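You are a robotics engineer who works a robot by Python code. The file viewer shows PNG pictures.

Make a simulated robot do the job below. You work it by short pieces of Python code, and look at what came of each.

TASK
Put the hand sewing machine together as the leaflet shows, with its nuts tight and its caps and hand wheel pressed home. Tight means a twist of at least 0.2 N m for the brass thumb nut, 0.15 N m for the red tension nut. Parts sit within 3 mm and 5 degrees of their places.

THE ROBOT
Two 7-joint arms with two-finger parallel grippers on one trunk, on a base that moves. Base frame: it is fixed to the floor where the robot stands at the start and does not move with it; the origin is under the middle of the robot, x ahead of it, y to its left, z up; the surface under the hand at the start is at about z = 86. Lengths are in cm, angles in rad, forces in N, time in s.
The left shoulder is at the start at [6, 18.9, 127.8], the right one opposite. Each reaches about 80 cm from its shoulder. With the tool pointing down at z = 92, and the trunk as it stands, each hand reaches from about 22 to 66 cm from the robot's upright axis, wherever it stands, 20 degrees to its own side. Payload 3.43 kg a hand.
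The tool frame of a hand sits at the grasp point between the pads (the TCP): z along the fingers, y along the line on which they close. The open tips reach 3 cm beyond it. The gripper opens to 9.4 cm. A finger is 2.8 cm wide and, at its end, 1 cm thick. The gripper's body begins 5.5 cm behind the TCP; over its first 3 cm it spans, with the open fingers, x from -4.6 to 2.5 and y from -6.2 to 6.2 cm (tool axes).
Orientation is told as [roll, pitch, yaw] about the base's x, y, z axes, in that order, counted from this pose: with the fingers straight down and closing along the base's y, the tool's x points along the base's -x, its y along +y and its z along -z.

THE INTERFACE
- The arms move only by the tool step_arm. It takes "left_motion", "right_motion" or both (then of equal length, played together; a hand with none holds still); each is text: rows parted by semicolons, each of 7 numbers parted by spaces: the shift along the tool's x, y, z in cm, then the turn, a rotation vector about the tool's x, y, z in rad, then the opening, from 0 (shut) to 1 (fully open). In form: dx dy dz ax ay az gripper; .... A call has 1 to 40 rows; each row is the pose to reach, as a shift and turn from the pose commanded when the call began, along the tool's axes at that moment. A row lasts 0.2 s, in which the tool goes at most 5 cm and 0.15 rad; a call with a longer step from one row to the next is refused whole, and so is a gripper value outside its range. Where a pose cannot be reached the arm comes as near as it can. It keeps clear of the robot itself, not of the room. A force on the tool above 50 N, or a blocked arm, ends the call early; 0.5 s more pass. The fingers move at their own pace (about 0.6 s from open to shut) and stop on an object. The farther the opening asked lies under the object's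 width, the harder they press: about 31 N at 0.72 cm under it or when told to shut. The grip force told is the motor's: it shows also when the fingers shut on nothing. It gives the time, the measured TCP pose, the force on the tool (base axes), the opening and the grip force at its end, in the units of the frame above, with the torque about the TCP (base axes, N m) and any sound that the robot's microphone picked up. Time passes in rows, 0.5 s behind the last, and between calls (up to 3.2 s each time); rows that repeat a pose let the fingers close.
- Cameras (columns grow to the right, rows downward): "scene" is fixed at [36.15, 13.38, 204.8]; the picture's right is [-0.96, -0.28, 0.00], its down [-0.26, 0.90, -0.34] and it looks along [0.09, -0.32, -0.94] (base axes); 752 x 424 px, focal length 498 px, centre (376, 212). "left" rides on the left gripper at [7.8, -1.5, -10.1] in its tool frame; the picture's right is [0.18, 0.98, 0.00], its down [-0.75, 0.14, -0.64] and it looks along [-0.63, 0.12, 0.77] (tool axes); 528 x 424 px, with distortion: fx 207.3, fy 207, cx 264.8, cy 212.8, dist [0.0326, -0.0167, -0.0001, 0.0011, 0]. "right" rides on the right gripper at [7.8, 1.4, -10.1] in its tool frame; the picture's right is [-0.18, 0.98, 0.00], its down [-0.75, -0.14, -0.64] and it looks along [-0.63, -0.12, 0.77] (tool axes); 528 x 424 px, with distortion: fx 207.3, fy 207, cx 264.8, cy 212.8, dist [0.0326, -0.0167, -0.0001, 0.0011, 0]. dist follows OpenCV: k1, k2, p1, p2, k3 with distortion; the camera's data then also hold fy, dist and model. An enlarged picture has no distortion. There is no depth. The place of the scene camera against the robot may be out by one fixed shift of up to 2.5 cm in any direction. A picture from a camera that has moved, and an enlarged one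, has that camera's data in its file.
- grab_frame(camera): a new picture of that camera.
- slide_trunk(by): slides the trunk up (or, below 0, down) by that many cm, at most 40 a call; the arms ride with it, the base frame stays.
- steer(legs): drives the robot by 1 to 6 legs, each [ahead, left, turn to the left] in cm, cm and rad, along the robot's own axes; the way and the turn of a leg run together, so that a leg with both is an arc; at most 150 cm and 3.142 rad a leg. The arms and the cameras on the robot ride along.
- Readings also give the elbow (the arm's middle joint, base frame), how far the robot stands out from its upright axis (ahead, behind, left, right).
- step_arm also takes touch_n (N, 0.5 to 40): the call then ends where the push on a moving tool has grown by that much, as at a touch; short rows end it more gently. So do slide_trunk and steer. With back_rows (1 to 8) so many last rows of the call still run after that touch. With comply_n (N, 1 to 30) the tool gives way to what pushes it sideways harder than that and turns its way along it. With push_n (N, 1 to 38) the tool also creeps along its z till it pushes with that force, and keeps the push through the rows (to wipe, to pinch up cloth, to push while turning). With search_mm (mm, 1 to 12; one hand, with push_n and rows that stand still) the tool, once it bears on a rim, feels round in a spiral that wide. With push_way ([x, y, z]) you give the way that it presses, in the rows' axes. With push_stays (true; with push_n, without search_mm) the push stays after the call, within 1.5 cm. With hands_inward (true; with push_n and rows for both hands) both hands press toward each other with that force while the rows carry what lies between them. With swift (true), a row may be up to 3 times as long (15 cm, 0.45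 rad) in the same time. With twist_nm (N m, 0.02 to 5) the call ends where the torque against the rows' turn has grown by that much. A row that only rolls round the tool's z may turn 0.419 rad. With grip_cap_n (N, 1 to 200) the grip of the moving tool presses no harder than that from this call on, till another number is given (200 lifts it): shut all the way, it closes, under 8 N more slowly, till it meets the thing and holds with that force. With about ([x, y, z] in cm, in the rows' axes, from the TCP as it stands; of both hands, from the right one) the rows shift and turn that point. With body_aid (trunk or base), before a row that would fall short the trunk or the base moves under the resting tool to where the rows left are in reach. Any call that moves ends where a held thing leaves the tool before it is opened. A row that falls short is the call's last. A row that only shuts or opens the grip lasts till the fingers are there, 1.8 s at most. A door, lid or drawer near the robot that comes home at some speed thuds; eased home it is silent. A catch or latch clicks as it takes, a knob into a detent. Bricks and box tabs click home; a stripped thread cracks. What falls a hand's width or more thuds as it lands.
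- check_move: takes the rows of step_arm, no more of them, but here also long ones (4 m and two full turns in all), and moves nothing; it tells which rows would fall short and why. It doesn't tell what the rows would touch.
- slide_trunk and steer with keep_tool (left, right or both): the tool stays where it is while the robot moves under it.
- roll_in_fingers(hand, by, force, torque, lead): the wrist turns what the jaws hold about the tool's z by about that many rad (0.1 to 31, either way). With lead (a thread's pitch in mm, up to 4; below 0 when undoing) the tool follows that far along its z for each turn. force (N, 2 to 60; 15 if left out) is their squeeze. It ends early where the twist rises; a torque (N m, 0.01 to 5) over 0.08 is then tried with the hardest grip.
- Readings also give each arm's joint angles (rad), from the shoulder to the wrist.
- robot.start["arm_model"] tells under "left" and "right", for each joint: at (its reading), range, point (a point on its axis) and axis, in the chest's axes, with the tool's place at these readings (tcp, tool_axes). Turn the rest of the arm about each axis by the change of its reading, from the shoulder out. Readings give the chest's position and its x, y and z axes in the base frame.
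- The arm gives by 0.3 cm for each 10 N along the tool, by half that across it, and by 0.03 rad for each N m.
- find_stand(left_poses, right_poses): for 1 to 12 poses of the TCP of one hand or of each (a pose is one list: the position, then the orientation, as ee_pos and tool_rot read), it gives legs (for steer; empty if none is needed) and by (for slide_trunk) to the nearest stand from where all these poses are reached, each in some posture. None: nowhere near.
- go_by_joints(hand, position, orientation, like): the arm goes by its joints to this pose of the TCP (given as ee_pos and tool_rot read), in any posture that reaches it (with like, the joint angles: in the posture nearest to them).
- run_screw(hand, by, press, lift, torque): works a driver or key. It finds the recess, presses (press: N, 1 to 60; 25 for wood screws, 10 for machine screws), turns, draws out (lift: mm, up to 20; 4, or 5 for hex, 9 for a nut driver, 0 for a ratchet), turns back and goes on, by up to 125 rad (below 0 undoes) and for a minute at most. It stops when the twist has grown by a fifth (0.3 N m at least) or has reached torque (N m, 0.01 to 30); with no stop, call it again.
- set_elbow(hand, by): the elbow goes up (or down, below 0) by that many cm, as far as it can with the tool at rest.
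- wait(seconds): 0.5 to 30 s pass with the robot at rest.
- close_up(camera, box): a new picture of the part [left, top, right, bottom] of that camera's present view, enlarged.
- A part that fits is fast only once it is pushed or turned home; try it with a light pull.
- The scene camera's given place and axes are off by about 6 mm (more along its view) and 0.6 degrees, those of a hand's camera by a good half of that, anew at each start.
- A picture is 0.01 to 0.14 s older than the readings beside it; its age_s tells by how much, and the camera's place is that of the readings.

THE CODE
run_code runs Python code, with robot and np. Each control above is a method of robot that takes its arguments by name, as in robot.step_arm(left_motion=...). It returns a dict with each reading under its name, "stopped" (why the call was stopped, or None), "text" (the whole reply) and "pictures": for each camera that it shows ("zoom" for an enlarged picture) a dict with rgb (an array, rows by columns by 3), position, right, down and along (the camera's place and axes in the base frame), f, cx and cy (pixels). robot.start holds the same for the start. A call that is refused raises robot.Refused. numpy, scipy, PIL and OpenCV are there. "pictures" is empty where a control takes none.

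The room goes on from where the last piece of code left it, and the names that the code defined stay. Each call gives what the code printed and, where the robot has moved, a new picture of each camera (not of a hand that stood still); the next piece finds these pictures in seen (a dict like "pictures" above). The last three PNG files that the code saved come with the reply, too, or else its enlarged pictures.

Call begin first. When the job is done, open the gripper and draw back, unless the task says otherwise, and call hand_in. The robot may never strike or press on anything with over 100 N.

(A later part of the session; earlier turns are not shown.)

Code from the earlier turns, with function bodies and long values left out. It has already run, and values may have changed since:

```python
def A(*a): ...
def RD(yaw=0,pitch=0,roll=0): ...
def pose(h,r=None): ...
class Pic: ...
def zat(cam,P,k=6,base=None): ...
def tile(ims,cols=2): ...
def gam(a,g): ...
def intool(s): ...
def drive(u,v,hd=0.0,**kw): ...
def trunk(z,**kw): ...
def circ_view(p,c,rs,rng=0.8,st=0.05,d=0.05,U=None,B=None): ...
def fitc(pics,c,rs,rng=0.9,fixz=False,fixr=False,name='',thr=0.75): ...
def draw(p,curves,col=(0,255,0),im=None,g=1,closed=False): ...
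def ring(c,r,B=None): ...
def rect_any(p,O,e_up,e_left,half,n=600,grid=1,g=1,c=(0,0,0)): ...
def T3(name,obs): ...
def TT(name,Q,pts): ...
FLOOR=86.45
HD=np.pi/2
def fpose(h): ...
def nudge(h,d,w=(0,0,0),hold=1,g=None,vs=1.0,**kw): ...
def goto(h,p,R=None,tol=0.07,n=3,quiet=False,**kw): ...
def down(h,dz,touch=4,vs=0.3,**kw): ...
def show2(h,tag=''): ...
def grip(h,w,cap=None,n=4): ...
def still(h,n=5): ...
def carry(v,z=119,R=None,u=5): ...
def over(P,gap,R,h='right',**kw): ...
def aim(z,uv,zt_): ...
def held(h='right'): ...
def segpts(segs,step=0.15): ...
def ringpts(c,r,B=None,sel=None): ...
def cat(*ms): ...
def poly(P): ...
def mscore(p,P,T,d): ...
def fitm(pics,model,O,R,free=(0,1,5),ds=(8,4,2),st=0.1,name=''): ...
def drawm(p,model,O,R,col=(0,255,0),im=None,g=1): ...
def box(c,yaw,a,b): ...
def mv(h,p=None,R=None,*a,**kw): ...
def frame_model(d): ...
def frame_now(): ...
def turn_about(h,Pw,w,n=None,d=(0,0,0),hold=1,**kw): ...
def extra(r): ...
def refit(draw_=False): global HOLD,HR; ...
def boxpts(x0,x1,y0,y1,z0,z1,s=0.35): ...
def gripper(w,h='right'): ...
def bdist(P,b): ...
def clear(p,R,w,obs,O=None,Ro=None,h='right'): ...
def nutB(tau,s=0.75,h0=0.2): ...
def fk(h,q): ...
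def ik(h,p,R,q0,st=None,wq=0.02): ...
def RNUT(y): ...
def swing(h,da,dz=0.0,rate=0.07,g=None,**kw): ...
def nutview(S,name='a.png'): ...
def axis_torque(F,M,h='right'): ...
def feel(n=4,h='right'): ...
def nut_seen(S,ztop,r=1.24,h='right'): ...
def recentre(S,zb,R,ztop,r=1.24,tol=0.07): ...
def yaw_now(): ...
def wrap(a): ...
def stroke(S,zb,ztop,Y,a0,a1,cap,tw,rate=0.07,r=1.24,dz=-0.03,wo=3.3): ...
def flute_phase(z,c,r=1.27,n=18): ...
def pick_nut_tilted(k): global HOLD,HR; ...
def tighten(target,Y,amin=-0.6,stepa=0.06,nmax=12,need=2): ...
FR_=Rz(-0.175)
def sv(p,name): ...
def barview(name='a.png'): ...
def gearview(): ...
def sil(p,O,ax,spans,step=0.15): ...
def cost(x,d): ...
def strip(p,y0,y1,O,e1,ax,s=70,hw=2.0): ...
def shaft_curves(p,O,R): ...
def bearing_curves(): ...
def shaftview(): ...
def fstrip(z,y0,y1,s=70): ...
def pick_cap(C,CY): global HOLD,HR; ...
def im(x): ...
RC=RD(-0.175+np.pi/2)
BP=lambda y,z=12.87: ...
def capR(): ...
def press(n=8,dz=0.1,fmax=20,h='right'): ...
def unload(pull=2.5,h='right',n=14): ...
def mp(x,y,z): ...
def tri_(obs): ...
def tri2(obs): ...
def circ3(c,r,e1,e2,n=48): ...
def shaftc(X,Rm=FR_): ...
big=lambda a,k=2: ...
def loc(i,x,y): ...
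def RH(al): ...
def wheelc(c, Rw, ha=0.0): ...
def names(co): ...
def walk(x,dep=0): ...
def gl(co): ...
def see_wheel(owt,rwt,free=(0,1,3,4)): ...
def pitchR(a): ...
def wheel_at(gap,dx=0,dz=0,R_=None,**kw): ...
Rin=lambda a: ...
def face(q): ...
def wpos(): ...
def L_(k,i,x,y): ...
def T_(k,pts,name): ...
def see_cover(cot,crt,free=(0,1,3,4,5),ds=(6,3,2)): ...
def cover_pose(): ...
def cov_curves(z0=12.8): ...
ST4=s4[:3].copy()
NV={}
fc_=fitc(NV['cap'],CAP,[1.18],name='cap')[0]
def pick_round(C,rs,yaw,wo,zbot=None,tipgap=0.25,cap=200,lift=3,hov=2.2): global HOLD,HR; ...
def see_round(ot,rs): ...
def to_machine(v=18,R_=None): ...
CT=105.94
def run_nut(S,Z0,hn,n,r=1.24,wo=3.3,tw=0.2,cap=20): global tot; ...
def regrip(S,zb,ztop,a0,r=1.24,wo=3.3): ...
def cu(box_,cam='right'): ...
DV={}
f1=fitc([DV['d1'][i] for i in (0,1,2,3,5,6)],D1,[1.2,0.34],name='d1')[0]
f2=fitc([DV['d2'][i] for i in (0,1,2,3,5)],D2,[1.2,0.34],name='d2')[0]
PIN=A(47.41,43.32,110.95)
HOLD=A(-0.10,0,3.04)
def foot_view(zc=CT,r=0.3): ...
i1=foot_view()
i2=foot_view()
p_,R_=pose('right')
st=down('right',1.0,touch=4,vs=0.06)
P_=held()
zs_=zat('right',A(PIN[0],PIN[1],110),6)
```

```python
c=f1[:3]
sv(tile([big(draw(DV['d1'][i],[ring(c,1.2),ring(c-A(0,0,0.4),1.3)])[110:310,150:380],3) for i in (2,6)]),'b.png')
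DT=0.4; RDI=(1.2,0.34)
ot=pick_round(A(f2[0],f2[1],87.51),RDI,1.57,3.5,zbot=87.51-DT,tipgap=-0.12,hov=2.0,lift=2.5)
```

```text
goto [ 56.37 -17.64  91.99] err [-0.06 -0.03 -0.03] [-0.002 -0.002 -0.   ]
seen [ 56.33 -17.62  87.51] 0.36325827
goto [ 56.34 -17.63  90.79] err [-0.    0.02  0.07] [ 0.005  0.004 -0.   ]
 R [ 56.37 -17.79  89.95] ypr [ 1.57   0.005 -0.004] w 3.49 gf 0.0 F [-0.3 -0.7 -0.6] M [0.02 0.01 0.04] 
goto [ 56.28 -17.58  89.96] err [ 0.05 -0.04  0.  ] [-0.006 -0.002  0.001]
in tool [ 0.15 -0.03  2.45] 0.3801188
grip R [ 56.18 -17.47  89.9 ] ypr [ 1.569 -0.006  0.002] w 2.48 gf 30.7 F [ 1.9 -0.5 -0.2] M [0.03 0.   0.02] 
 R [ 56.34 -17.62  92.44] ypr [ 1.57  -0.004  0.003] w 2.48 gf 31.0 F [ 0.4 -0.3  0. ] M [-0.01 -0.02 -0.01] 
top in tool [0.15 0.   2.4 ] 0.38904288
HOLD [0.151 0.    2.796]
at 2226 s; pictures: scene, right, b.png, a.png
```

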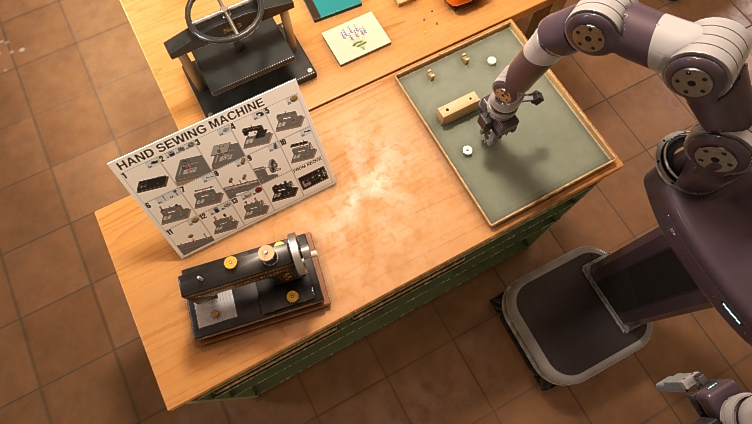

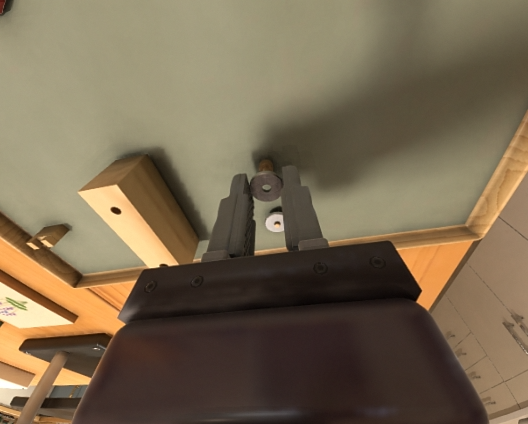

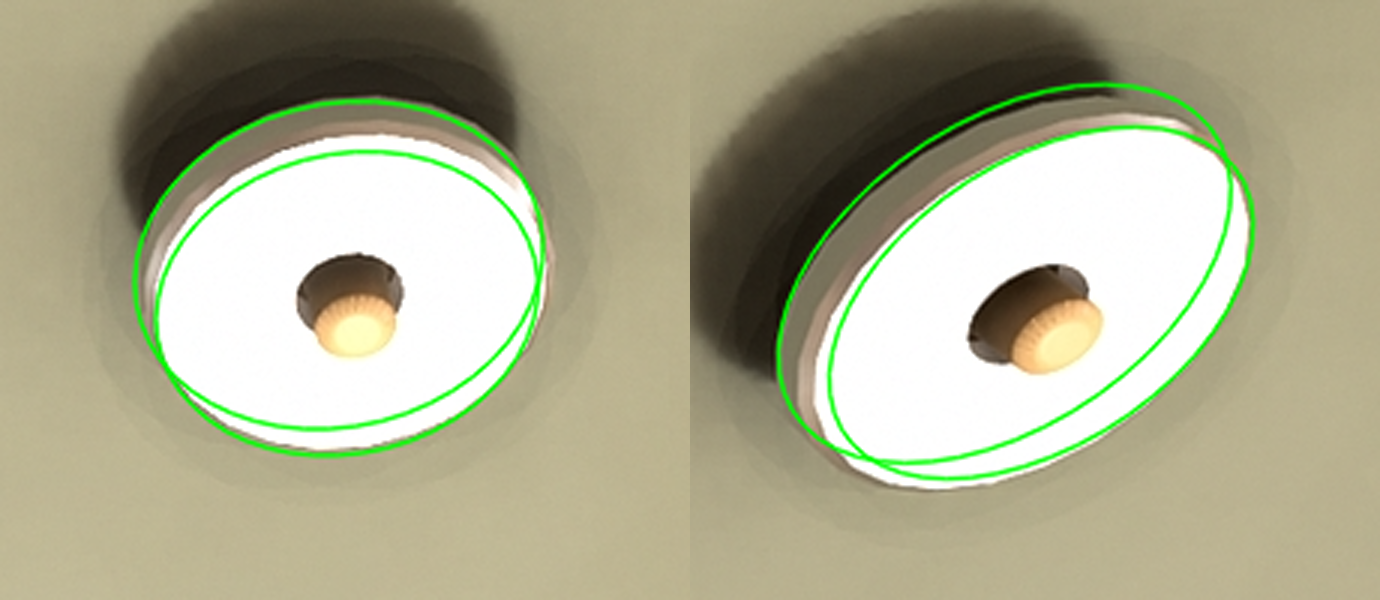

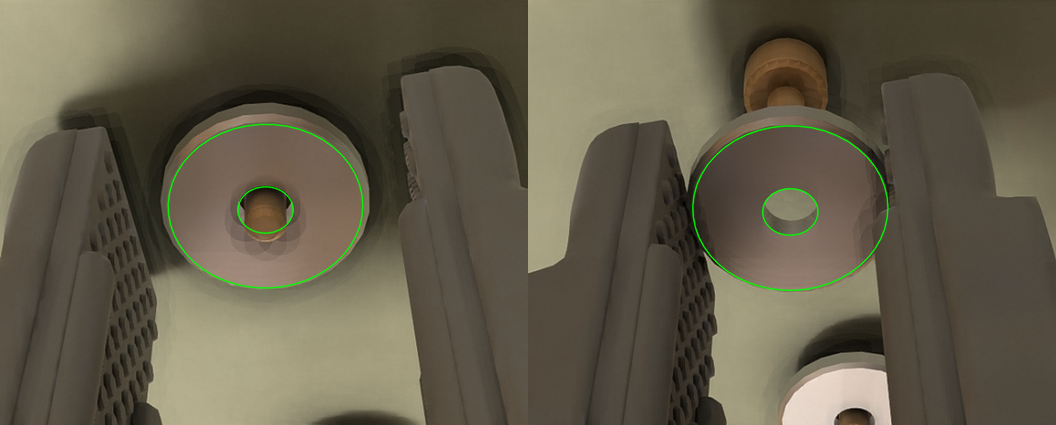

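```python
DT=0.32
to_machine(22)
ot,zt=see_round(ot,RDI); HOLD=ot+A(0,0,DT)
over(ST4,3.0,RC)
z=zat('right',ST4,6); c_,s_=circ_view(z,ST4,[0.2],0.3,0.02,0.03); print(c_,s_,ST4); S4=(c_+ST4)/2
over(S4,1.0,RC,tol=0.05,vs=0.4)
sv(draw(z,[ring(c_,0.2)]),'a.png'); sv(foot_view(),'b.png')
```

```text
trunk 137.7 
stand [  5.2  22.3 137.7] 1.559 
(array([  5.204,  22.324, 137.67 ]), np.float64(1.5590196190513146))
top in tool [0.15 0.   2.4 ] 0.61653805
goto [ 49.76  57.26 113.9 ] err [ 0.05  0.05 -0.04] [-0.003 -0.002  0.006]
[ 49.763  57.2   108.146] 0.61442256 [ 49.783  57.16  108.146]
goto [ 49.79  57.35 111.84] err [ 0.01 -0.02  0.02] [-0.    -0.001 -0.002]
held [ 49.76  57.2  109.13]
at 2241 s; pictures: scene, right, left, a.png, b.png
```

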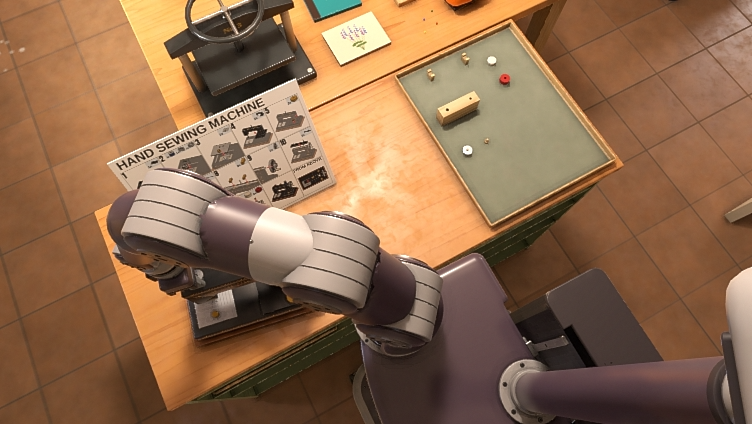

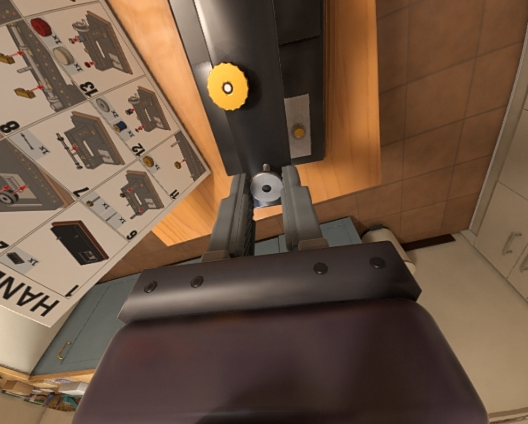

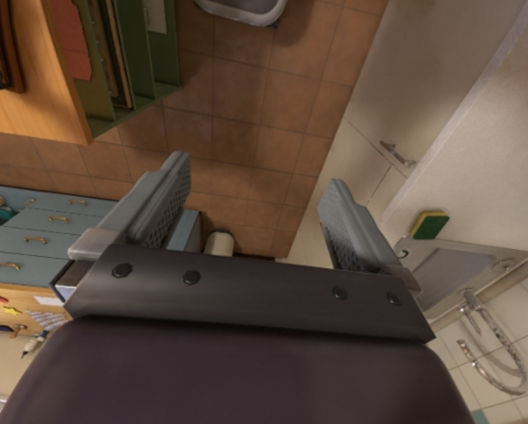

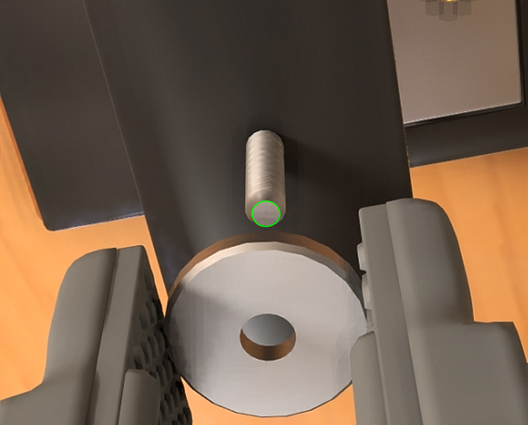

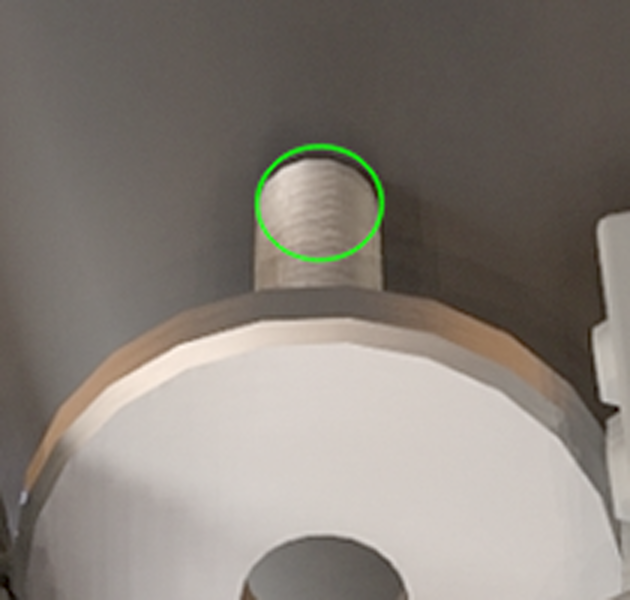

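```python
def hole_view():
    p_,R_=pose('right'); zt=intool(zat('right',p_+R_@ot,6)); return draw(zt,[ring(ot,1.2)])
st=down('right',0.9,touch=4,vs=0.08); P_=held(); print(st,'on stud %.2f'%(S4[2]-P_[2])); i1=hole_view()
if not st:
    st=down('right',0.55,touch=3.5,vs=0.04); P_=held(); print(st,'on stud %.2f'%(S4[2]-P_[2])); feel()
i2=hole_view(); sv(tile([i1,i2]),'a.png')
```

```text
R [ 49.85  57.26 110.87] ypr [1.398 0.    0.001] w 2.48 gf 31.1 F [-0.1 -0.7 -1.3] M [ 0.08 -0.03  0.01] 
held point [ 49.81  57.15 108.19]
False on stud -0.04
 R [ 49.92  57.2  110.48] ypr [ 1.398 -0.002  0.001] w 2.48 gf 31.0 F [-0.3  0.4  0.3] M [ 0.04  0.   -0.03] 
held point [ 49.82  57.11 107.71]
False on stud 0.44
   F [-0.1  1.1  1.1] Tz 0.030
at 2248 s; pictures: scene, right, a.png
```

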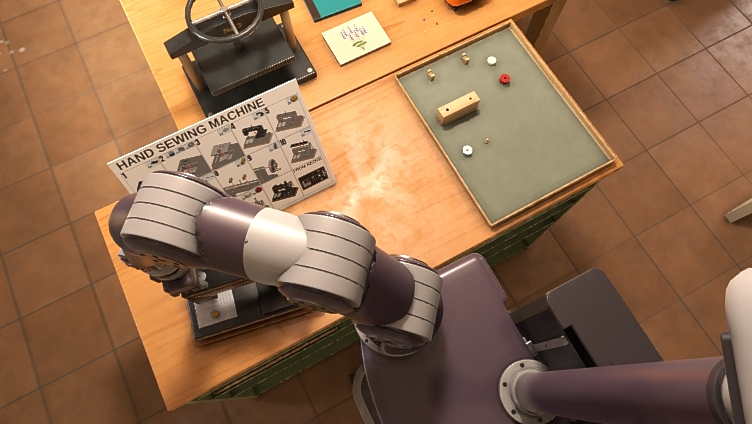

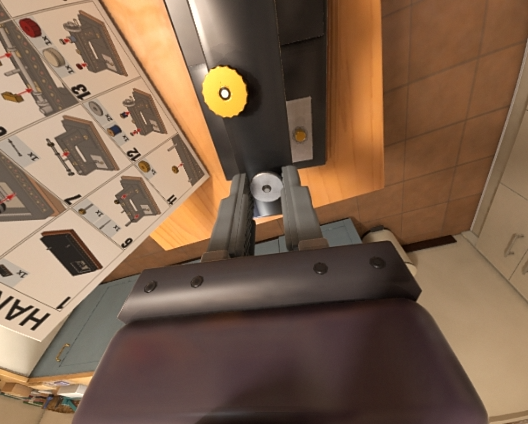

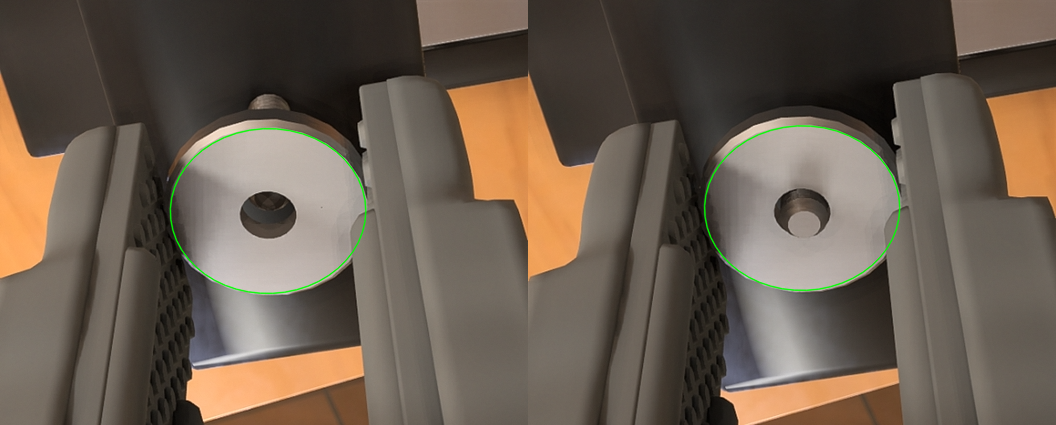

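```python
st=down('right',1.8,touch=4,vs=0.08); P_=held(); print(st,'above cover %.2f'%(P_[2]-CT)); feel(); i1=hole_view()
nudge('right',[0,0,0.06],vs=0.1)
grip('right',3.6); nudge('right',[0,0,4.5],vs=0.6)
z=zat('right',A(S4[0],S4[1],CT+0.5),6)
sv(tile([i1,draw(z,[ring(A(S4[0],S4[1],CT+DT),1.2),ring(S4,0.2)])]),'a.png')
```

```text
> stopped in row 22 (right hand): touch
 R [ 49.8   57.29 109.07] ypr [ 1.398 -0.002  0.001] w 2.48 gf 30.7 F [-0.2  1.6  2.1] M [ 0.   -0.03  0.02] STOPPED
held point [ 49.71  57.14 106.26]
True above cover 0.32
   F [-0.4  0.7  2.1] Tz 0.001
grip R [ 49.76  57.09 109.09] ypr [1.398 0.    0.003] w 3.59 gf 0.1 F [-0.1 -0.6 -0.1] M [-0.01 -0.04  0.02]
at 2258 s; pictures: scene, right, a.png
```

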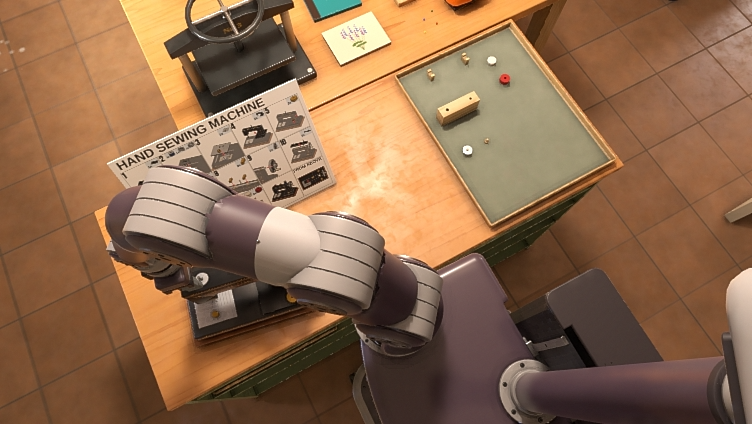

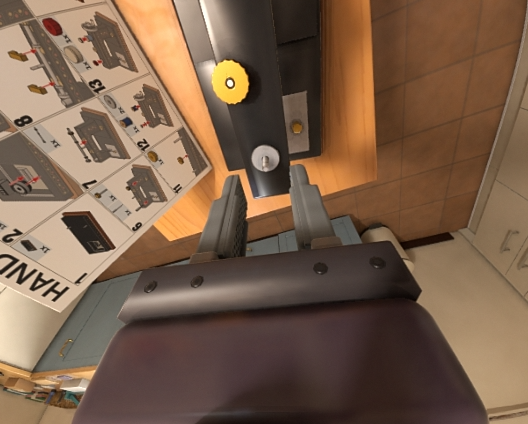

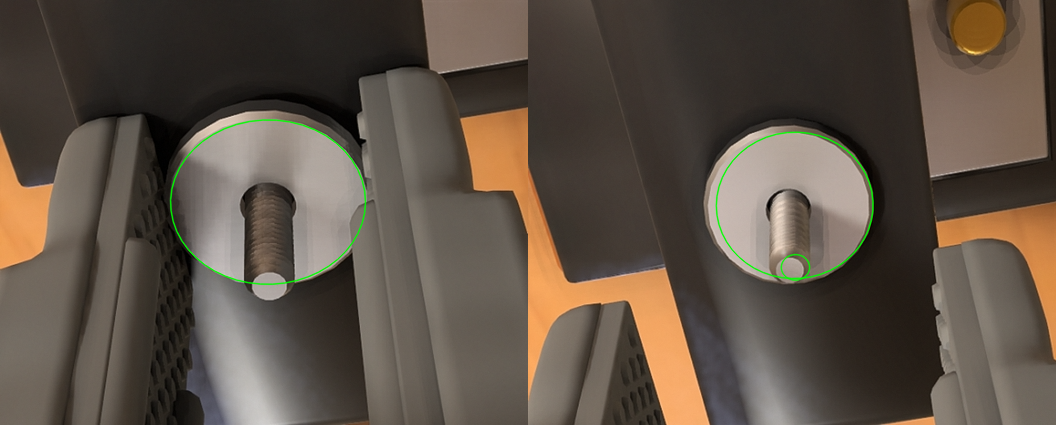

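```python
nudge('right',[0,0,4],vs=1.0)
carry(-38,R=RD(1.57)); trunk(130)
ot=pick_round(A(f1[0],f1[1],87.51),RDI,1.57,3.5,zbot=87.51-DT,tipgap=-0.12,hov=2.0,lift=2.5)
```

```text
stand [  5.4 -37.7 137.8] 1.566 
trunk 130.0 
goto [ 56.18 -11.63  91.97] err [ 0.05 -0.06  0.07] [-0.001  0.002  0.001]
seen [ 56.23 -11.62  87.51] 0.37291068
goto [ 56.25 -11.65  90.88] err [-0.02  0.03  0.06] [ 0.     0.003 -0.001]
 R [ 56.17 -11.63  90.29] ypr [ 1.571  0.    -0.003] w 3.59 gf 0.1 F [0.6 0.1 0.1] M [-0.06 -0.   -0.02] 
goto [ 56.34 -11.68  90.01] err [-0.11  0.06  0.03] [-0.    -0.005 -0.002]
in tool [-0.03  0.05  2.5 ] 0.39389938
grip R [ 56.34 -11.7   90.04] ypr [1.572 0.    0.005] w 2.46 gf 30.8 F [0.3 1.  0. ] M [ 0.01 -0.03 -0.02] 
 R [ 56.25 -11.85  92.5 ] ypr [1.572 0.    0.005] w 2.46 gf 31.5 F [-0.1  0.6 -0.5] M [-0.01  0.02 -0.01] 
top in tool [-0.01  0.    2.51] 0.36536014
HOLD [-0.014  0.     2.826]
at 2281 s; pictures: scene, right, left, a.png
```

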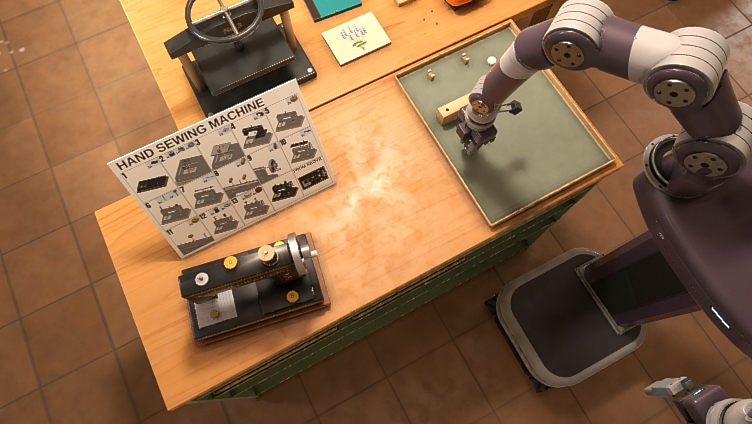

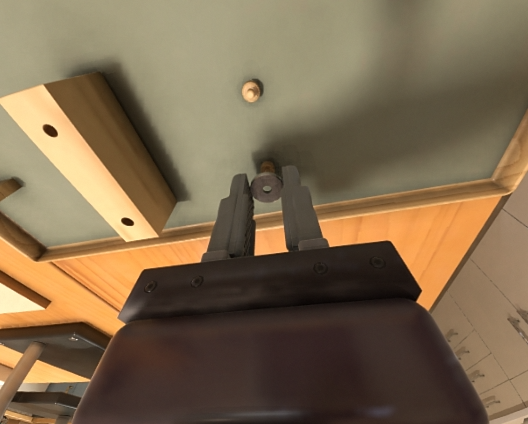

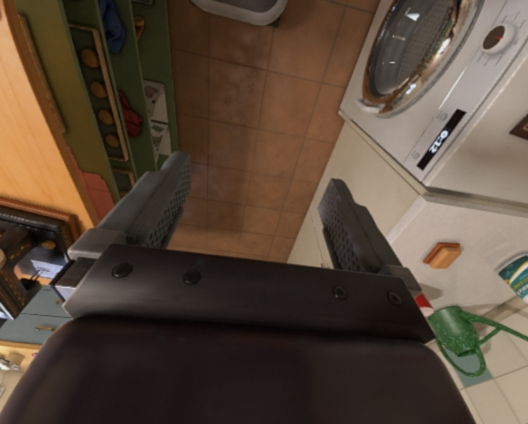

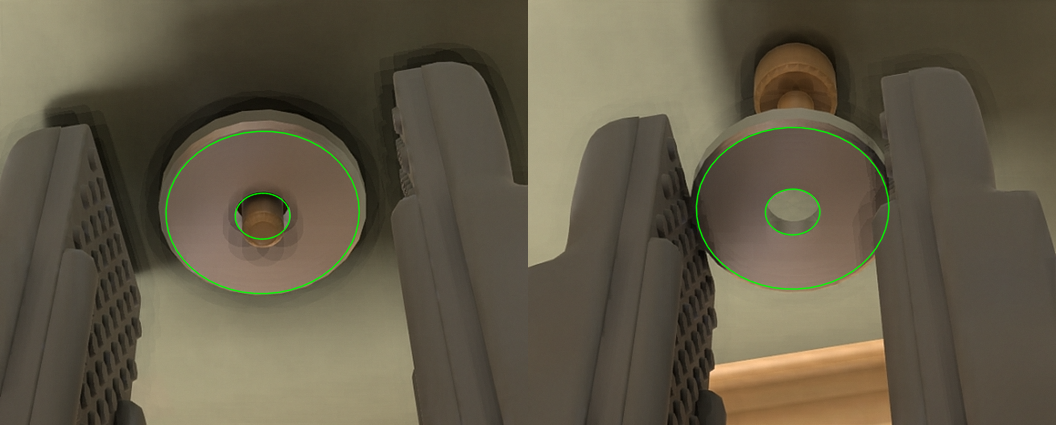

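```python
to_machine(22)
ot,zt=see_round(ot,RDI); HOLD=ot+A(0,0,DT)
over(S4,3.0,RC)
z=zat('right',S4,6); c_,s_=circ_view(z,S4,[0.2],0.3,0.02,0.03); print(c_,s_,S4); S4b=(c_+S4)/2
over(S4b,0.9,RC,tol=0.05,vs=0.4)
sv(draw(z,[ring(c_,0.2)]),'a.png'); sv(foot_view(CT+DT,0.34),'b.png')
```

```text
trunk 138.0 
stand [  4.8  22.2 138. ] 1.574 
(array([  4.803,  22.198, 138.03 ]), np.float64(1.5742961515440141))
top in tool [-0.01  0.    2.51] 0.6031407
goto [ 49.84  57.12 114.01] err [-0.07  0.04 -0.04] [-0.     0.     0.003]
[ 49.773  57.2   108.146] 0.48463726 [ 49.773  57.18  108.146]
goto [ 49.74  57.22 111.9 ] err [ 0.04 -0.05 -0.02] [0.    0.001 0.002]
held [ 49.74  57.24 109.07]
at 2296 s; pictures: scene, right, left, a.png, b.png
```

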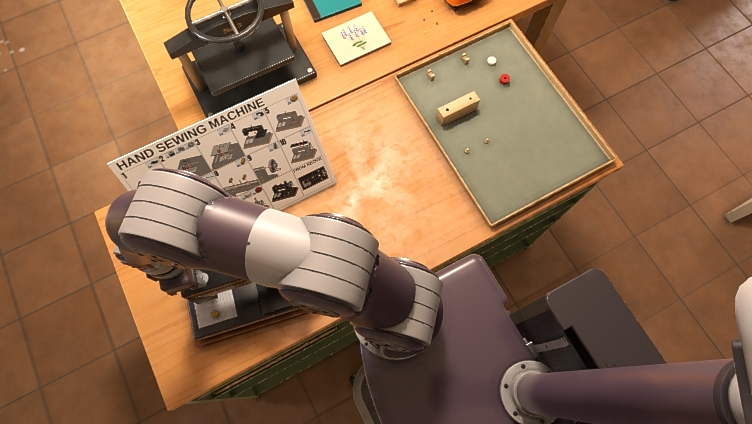

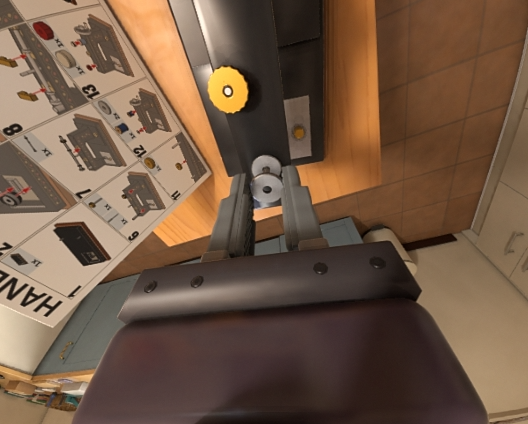

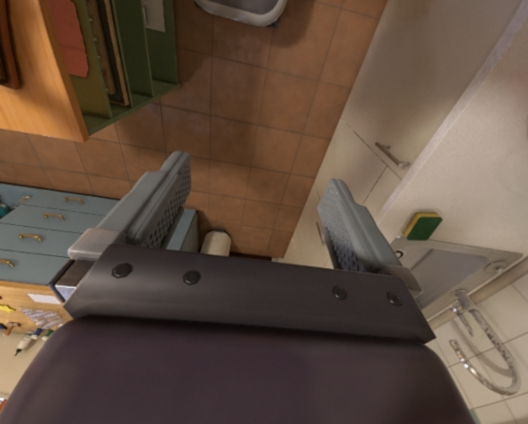

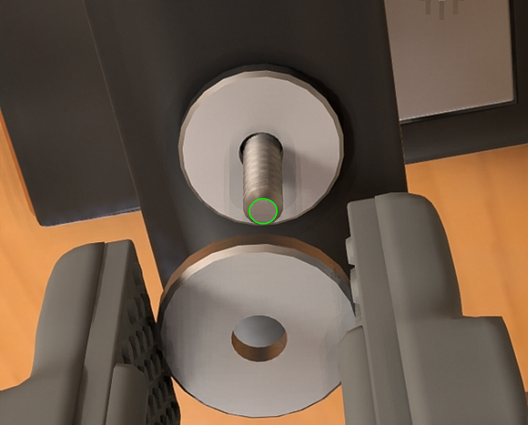

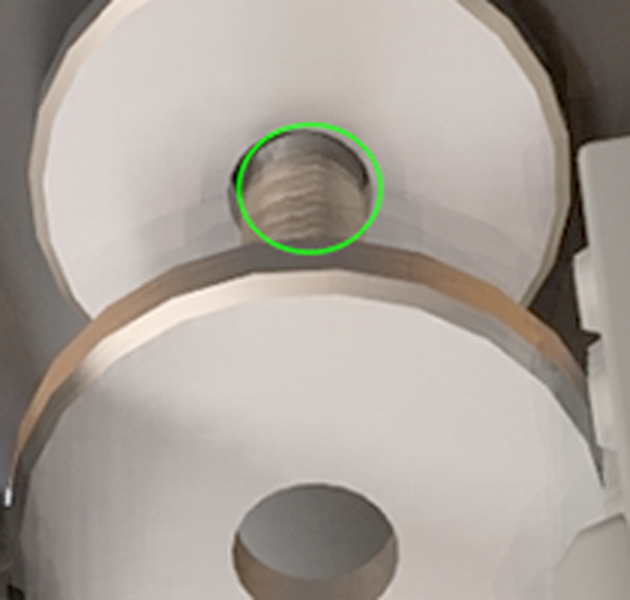

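```python
st=down('right',1.4,touch=3.5,vs=0.05); P_=held(); print(st,'on stud %.2f'%(S4[2]-P_[2])); feel(); i1=hole_view()
if not st:
    st=down('right',1.5,touch=3.5,vs=0.07); P_=held(); print(st,'above disc 1 %.2f'%(P_[2]-CT-DT)); feel()
i2=hole_view(); sv(tile([i1,i2]),'a.png')
```

```text
R [ 49.81  57.08 110.59] ypr [ 1.393  0.    -0.001] w 2.46 gf 31.5 F [-0.2  0.2 -0.5] M [ 0.02 -0.02 -0.01] 
held point [ 49.71  57.08 107.74]
False on stud 0.41
   F [-1.1  0.8 -0.5] Tz 0.040
   > stopped in row 19 (right hand): touch
 R [ 49.79  57.12 109.33] ypr [ 1.393  0.    -0.001] w 2.46 gf 31.1 F [-0.6 -0.5 -0.8] M [-0.01 -0.01  0.  ] STOPPED
held point [ 49.77  57.15 106.54]
True above disc 1 0.28
   F [-0.   0.3  0.7] Tz 0.010
at 2308 s; pictures: scene, right, a.png
```

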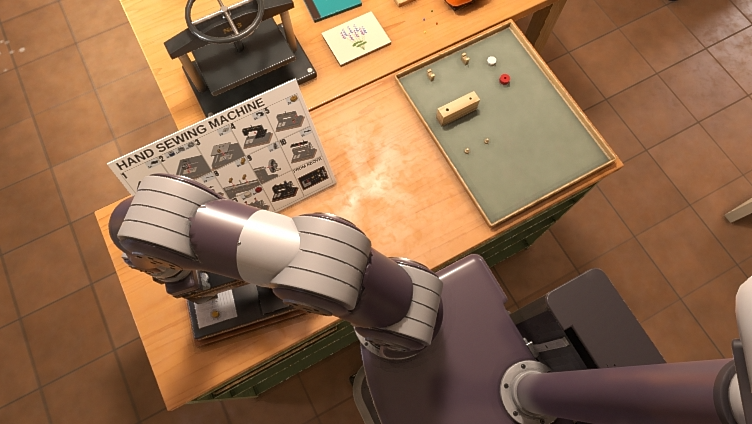

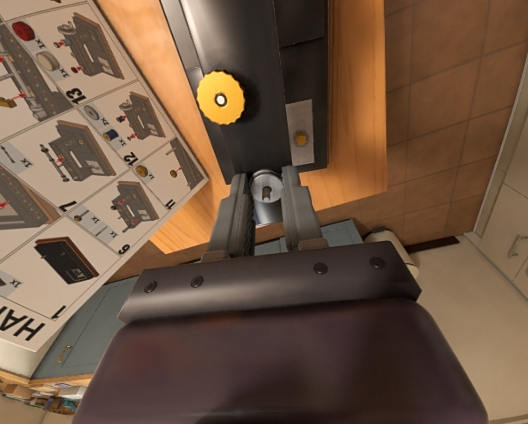

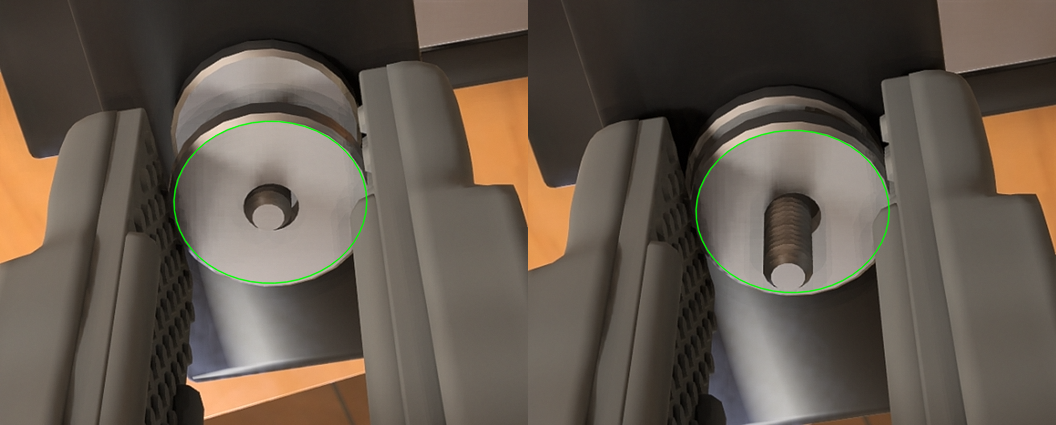

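```python
grip('right',3.6); nudge('right',[0,0,4.5],vs=0.6)
z=zat('right',A(S4[0],S4[1],CT+0.8),6); zB_=z
c_,s_=circ_view(z,S4,[0.2],0.3,0.02,0.03); print(c_)
sv(big(draw(z,[ring(A(c_[0],c_[1],CT+2*DT),1.2),ring(A(c_[0],c_[1],CT),1.27),ring(c_,0.2)])),'b.png')
nudge('right',[0,0,4],vs=1.0)
carry(-47,R=RD(0.8)); trunk(128); drive(7,-47,HD)
q=NV['cap'][2]; cc=A(fc_[0],fc_[1],87.66); print(circ_view(q,cc,[1.1],0.4,0.025,0.03))
print(fitc(NV['cap'],cc,[1.1,1.2],name='cap')[0])
sv(tile([draw(q,[ring(fc_[:3],1.18),ring(A(fc_[0],fc_[1],FLOOR),1.18)]) for q in NV['cap']],3),'a.png')
```

```text
grip R [ 49.74  57.14 109.28] ypr [ 1.393  0.    -0.001] w 3.56 gf 0.0 F [-0.3 -0.1 -0.8] M [0.03 0.01 0.  ] 
[ 49.793  57.14  108.146]
stand [  5.2 -46.8 138.1] 1.574 
trunk 128.3 
stand [  7.1 -47.  128.2] 1.574 
(array([ 76.624, -31.741,  87.66 ]), np.float32(0.4585509))
cap [ 76.7  -31.77  87.56   1.18   1.18] views [0, 1, 2, 3, 4, 5] score 0.55 spread [0.05 0.04]
[ 76.7   -31.766  87.563   1.178   1.178]
at 2321 s; pictures: scene, right, left, b.png, a.png
```

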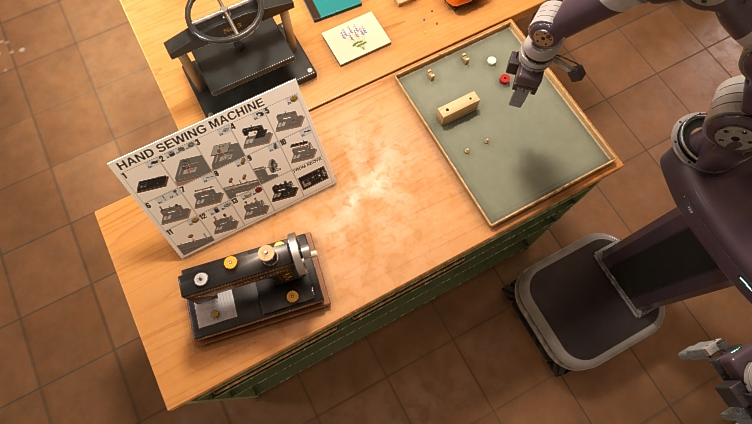

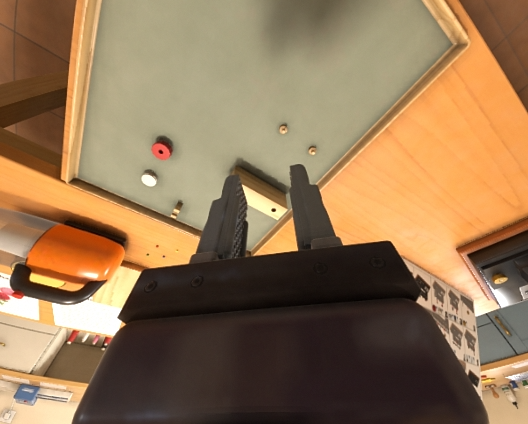

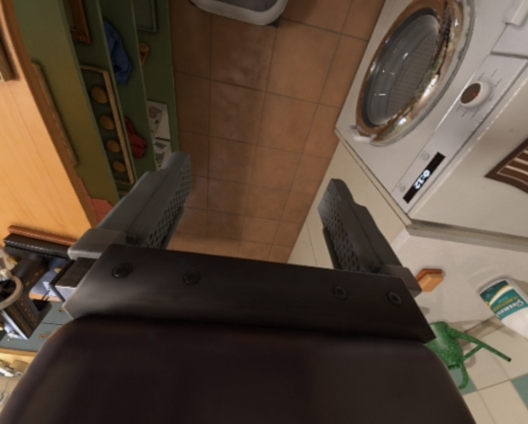

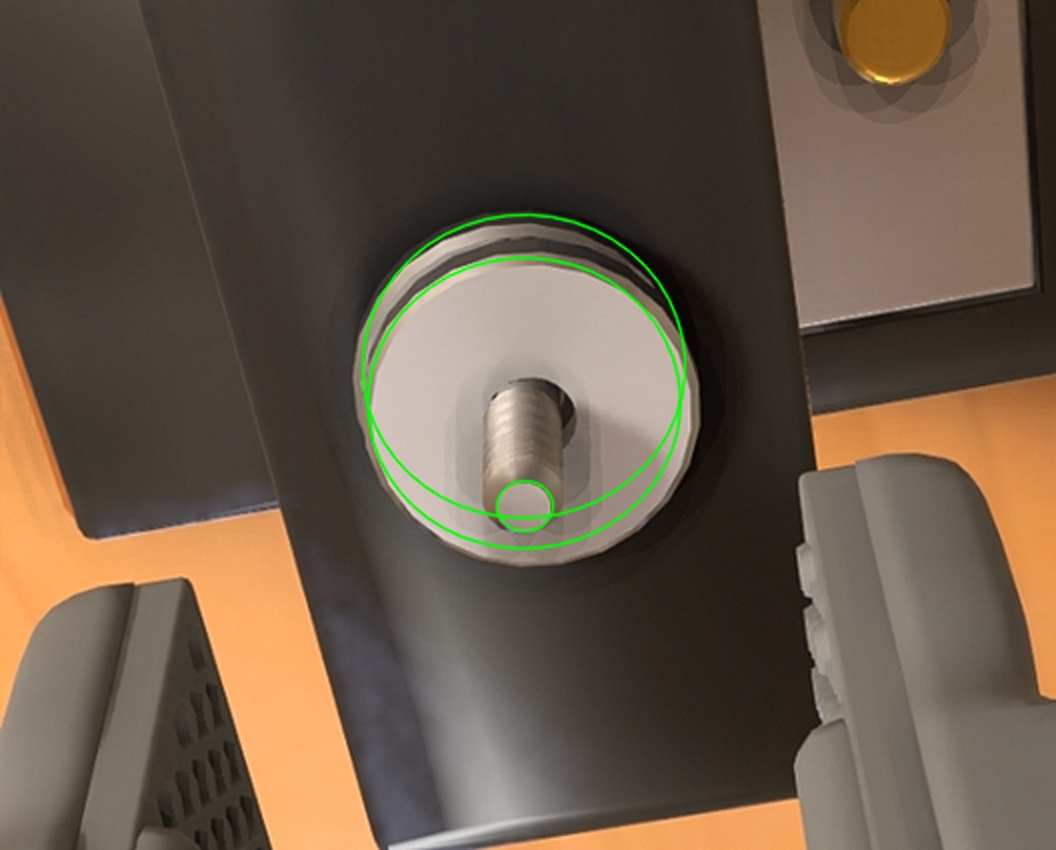

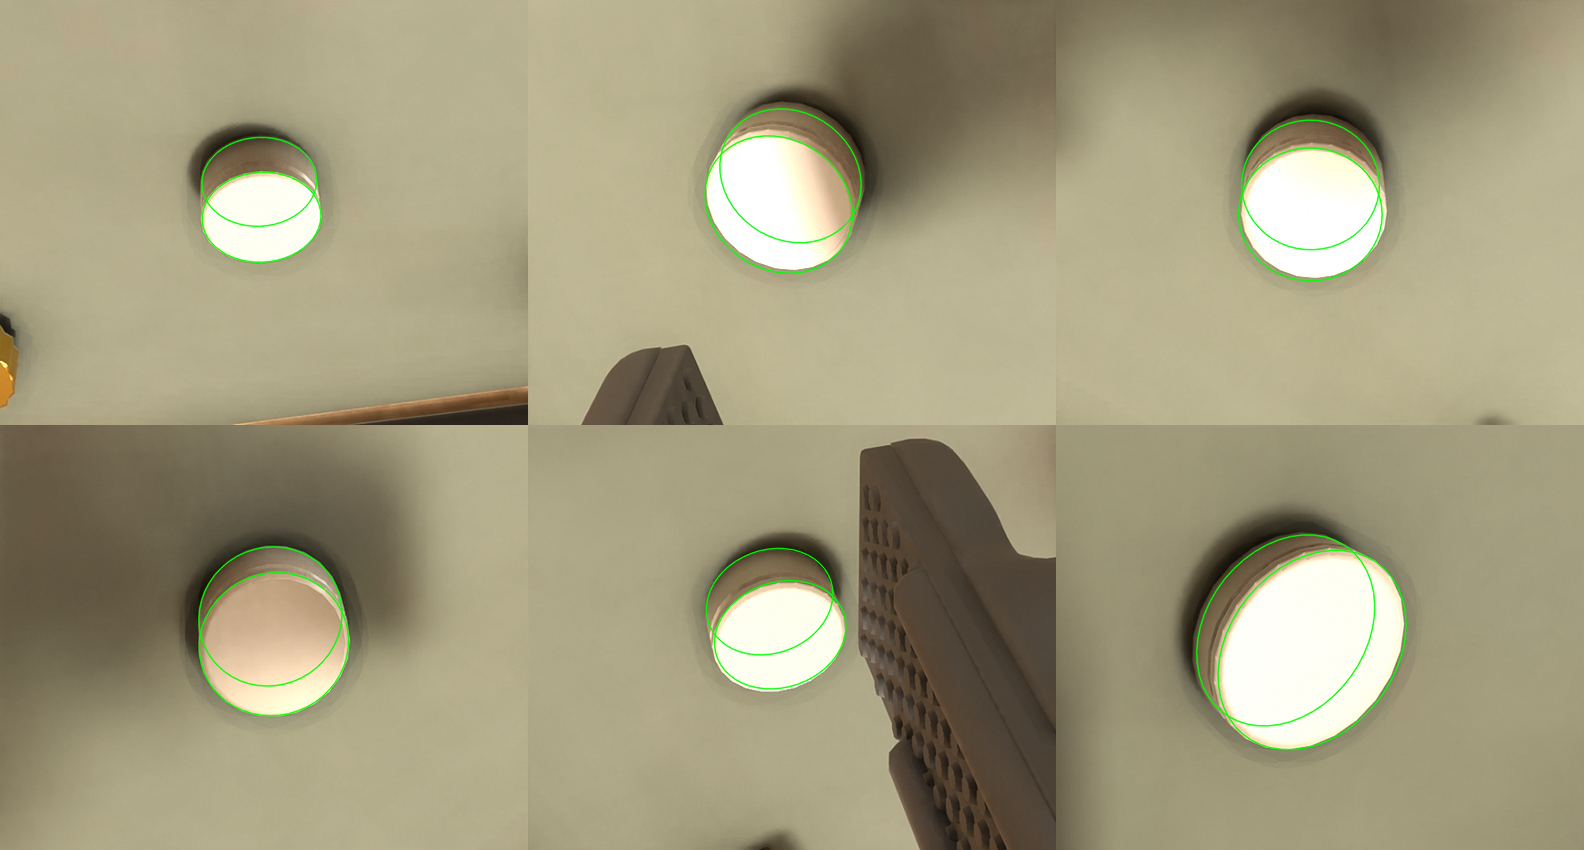

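```python
RCP=(1.18,)
ot=pick_round(fc_,RCP,0.8,3.5,tipgap=0.2,hov=2.2,lift=3)
```

```text
goto [ 76.74 -31.77  91.86] err [-0.04  0.01 -0.04] [ 0.002 -0.01   0.001]
seen [ 76.67 -31.77  87.57] 0.5099357
goto [ 76.72 -31.76  90.6 ] err [-0.04 -0.    0.03] [-0.002  0.003  0.003]
 R [ 76.64 -31.81  89.7 ] ypr [ 0.797 -0.003 -0.001] w 3.56 gf 0.2 F [-0.8 -0.  -0.7] M [-0.    0.01  0.02] 
goto [ 76.62 -31.74  89.56] err [ 0.05 -0.03  0.06] [-0.002  0.002  0.002]
in tool [-0.03 -0.04  1.99] 0.43180418
grip R [ 76.55 -31.72  89.54] ypr [ 0.806 -0.004 -0.001] w 2.27 gf 30.9 F [0.7 0.  0.2] M [ 0.01  0.01 -0.01] 
 R [ 76.66 -31.73  92.51] ypr [ 0.806 -0.004 -0.001] w 2.27 gf 30.6 F [ 0.3 -0.4 -0.3] M [-0.01 -0.01 -0.02] 
top in tool [ 0.02 -0.02  1.97] 0.40962353
HOLD [ 0.016 -0.02   3.085]
at 2336 s; pictures: scene, right, a.png
```

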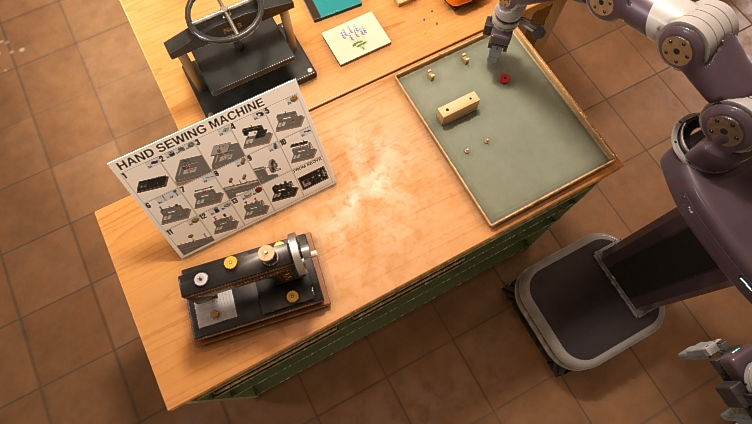

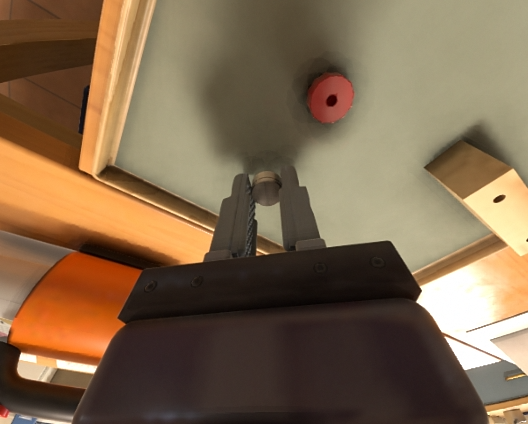

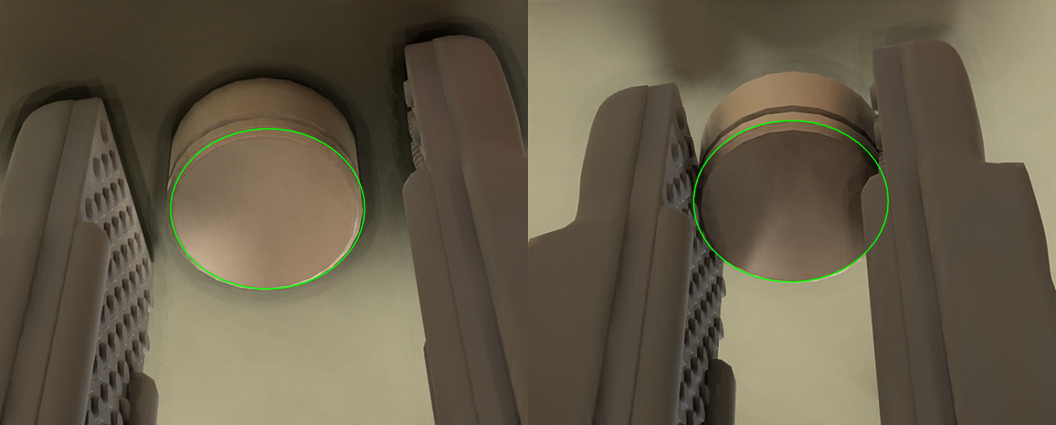

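```python
to_machine(14)
ot,zt=see_round(ot,RCP); HOLD=ot+A(0,0,1.12)
i0=draw(zt,[ring(ot,1.18),ring(HOLD,1.18)])
PIN=A(47.42,43.39,110.97)
over(PIN,3.0,RC)
z=zat('right',PIN,6); c_,s_=circ_view(z,PIN,[0.22,0.29],0.3,0.02,0.03); print(c_,s_,PIN)
sv(tile([i0,draw(z,[ring(c_,0.22),ring(A(c_[0],c_[1],CT+4.04),0.3)])]),'a.png')
```

```text
stand [  4.9 -47.  128.2] 1.575 
trunk 138.0 
stand [  5.2  13.8 138. ] 1.57 
(array([  5.152,  13.787, 137.98 ]), np.float64(1.5700539183547289))
top in tool [ 0.02 -0.02  1.97] 0.46510056
goto [ 47.4   43.44 117.03] err [ 0.   -0.03  0.03] [ 0.002 -0.006 -0.001]
[ 47.48  43.39 110.97] 0.47809672 [ 47.42  43.39 110.97]
at 2352 s; pictures: scene, right, left, a.png
```

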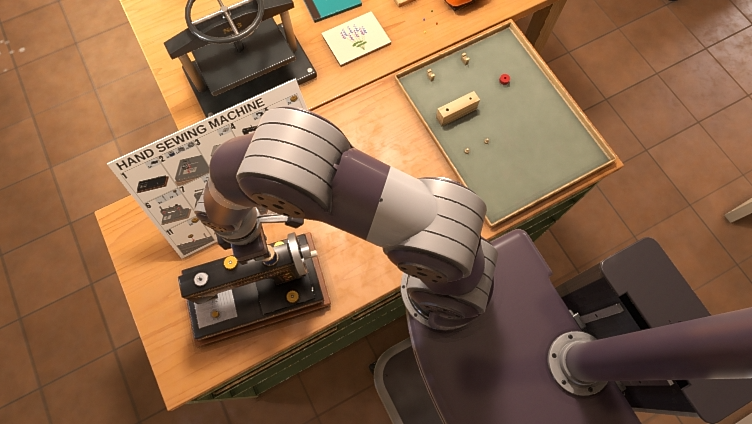

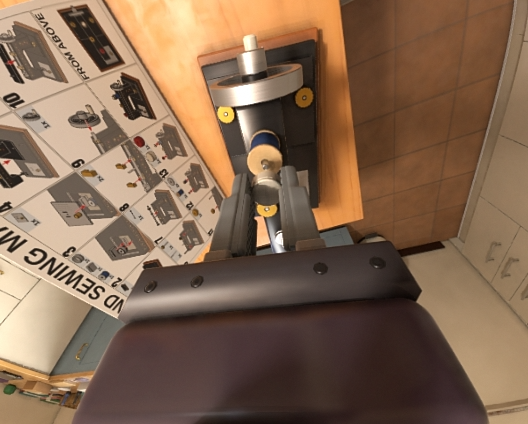

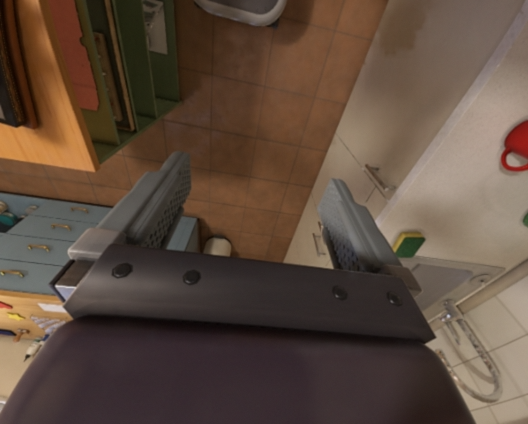

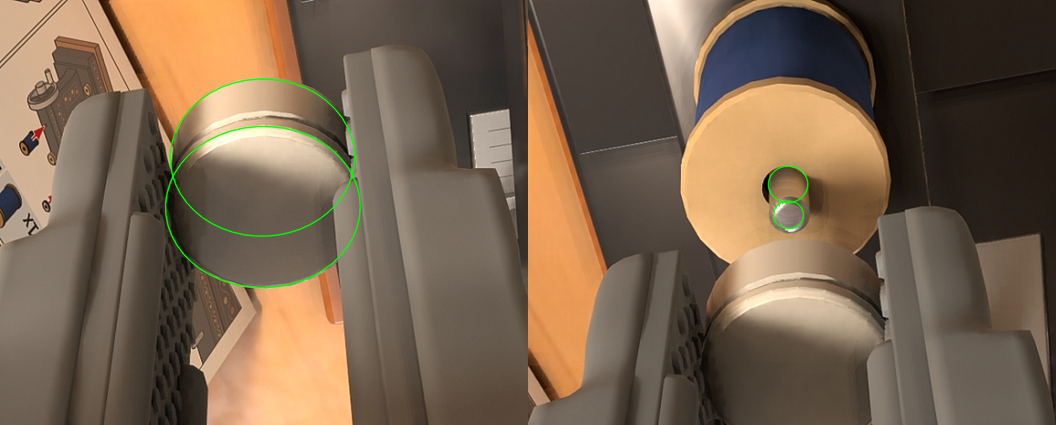

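```python
PIN=A(47.45,43.39,110.97); HOLD=A(0.02,-0.01,3.09)
over(PIN,1.5,RC,tol=0.05,vs=0.5); i1=foot_view(CT+4.04,0.3)
over(PIN,0.4,RC,tol=0.05,vs=0.3); held()
st=down('right',1.6,touch=4,vs=0.05); P_=held(); print(st,'on pin %.2f'%(PIN[2]-P_[2]),'above spool %.2f'%(P_[2]-CT-4.04)); feel()
p_,R_=pose('right'); z=zat('right',p_+R_@HOLD,6); sv(z,'a.png'); sv(i1,'b.png')
```

```text
goto [ 47.41  43.41 115.61] err [ 0.04 -0.   -0.05] [-0.     0.002  0.001]
held [ 47.42  43.39 112.52]
goto [ 47.45  43.42 114.48] err [-0.01 -0.01 -0.02] [-0.     0.002  0.   ]
held point [ 47.47  43.4  111.39]
   > stopped in row 28 (right hand): touch
 R [ 47.47  43.35 113.38] ypr [ 1.395 -0.001 -0.002] w 2.27 gf 31.3 F [1.  0.4 1.6] M [-0.01 -0.   -0.02] STOPPED
held point [ 47.52  43.37 110.26]
True on pin 0.71 above spool 0.28
   F [-1.1  0.9  0.7] Tz -0.020
at 2365 s; pictures: scene, right, a.png, b.png
```

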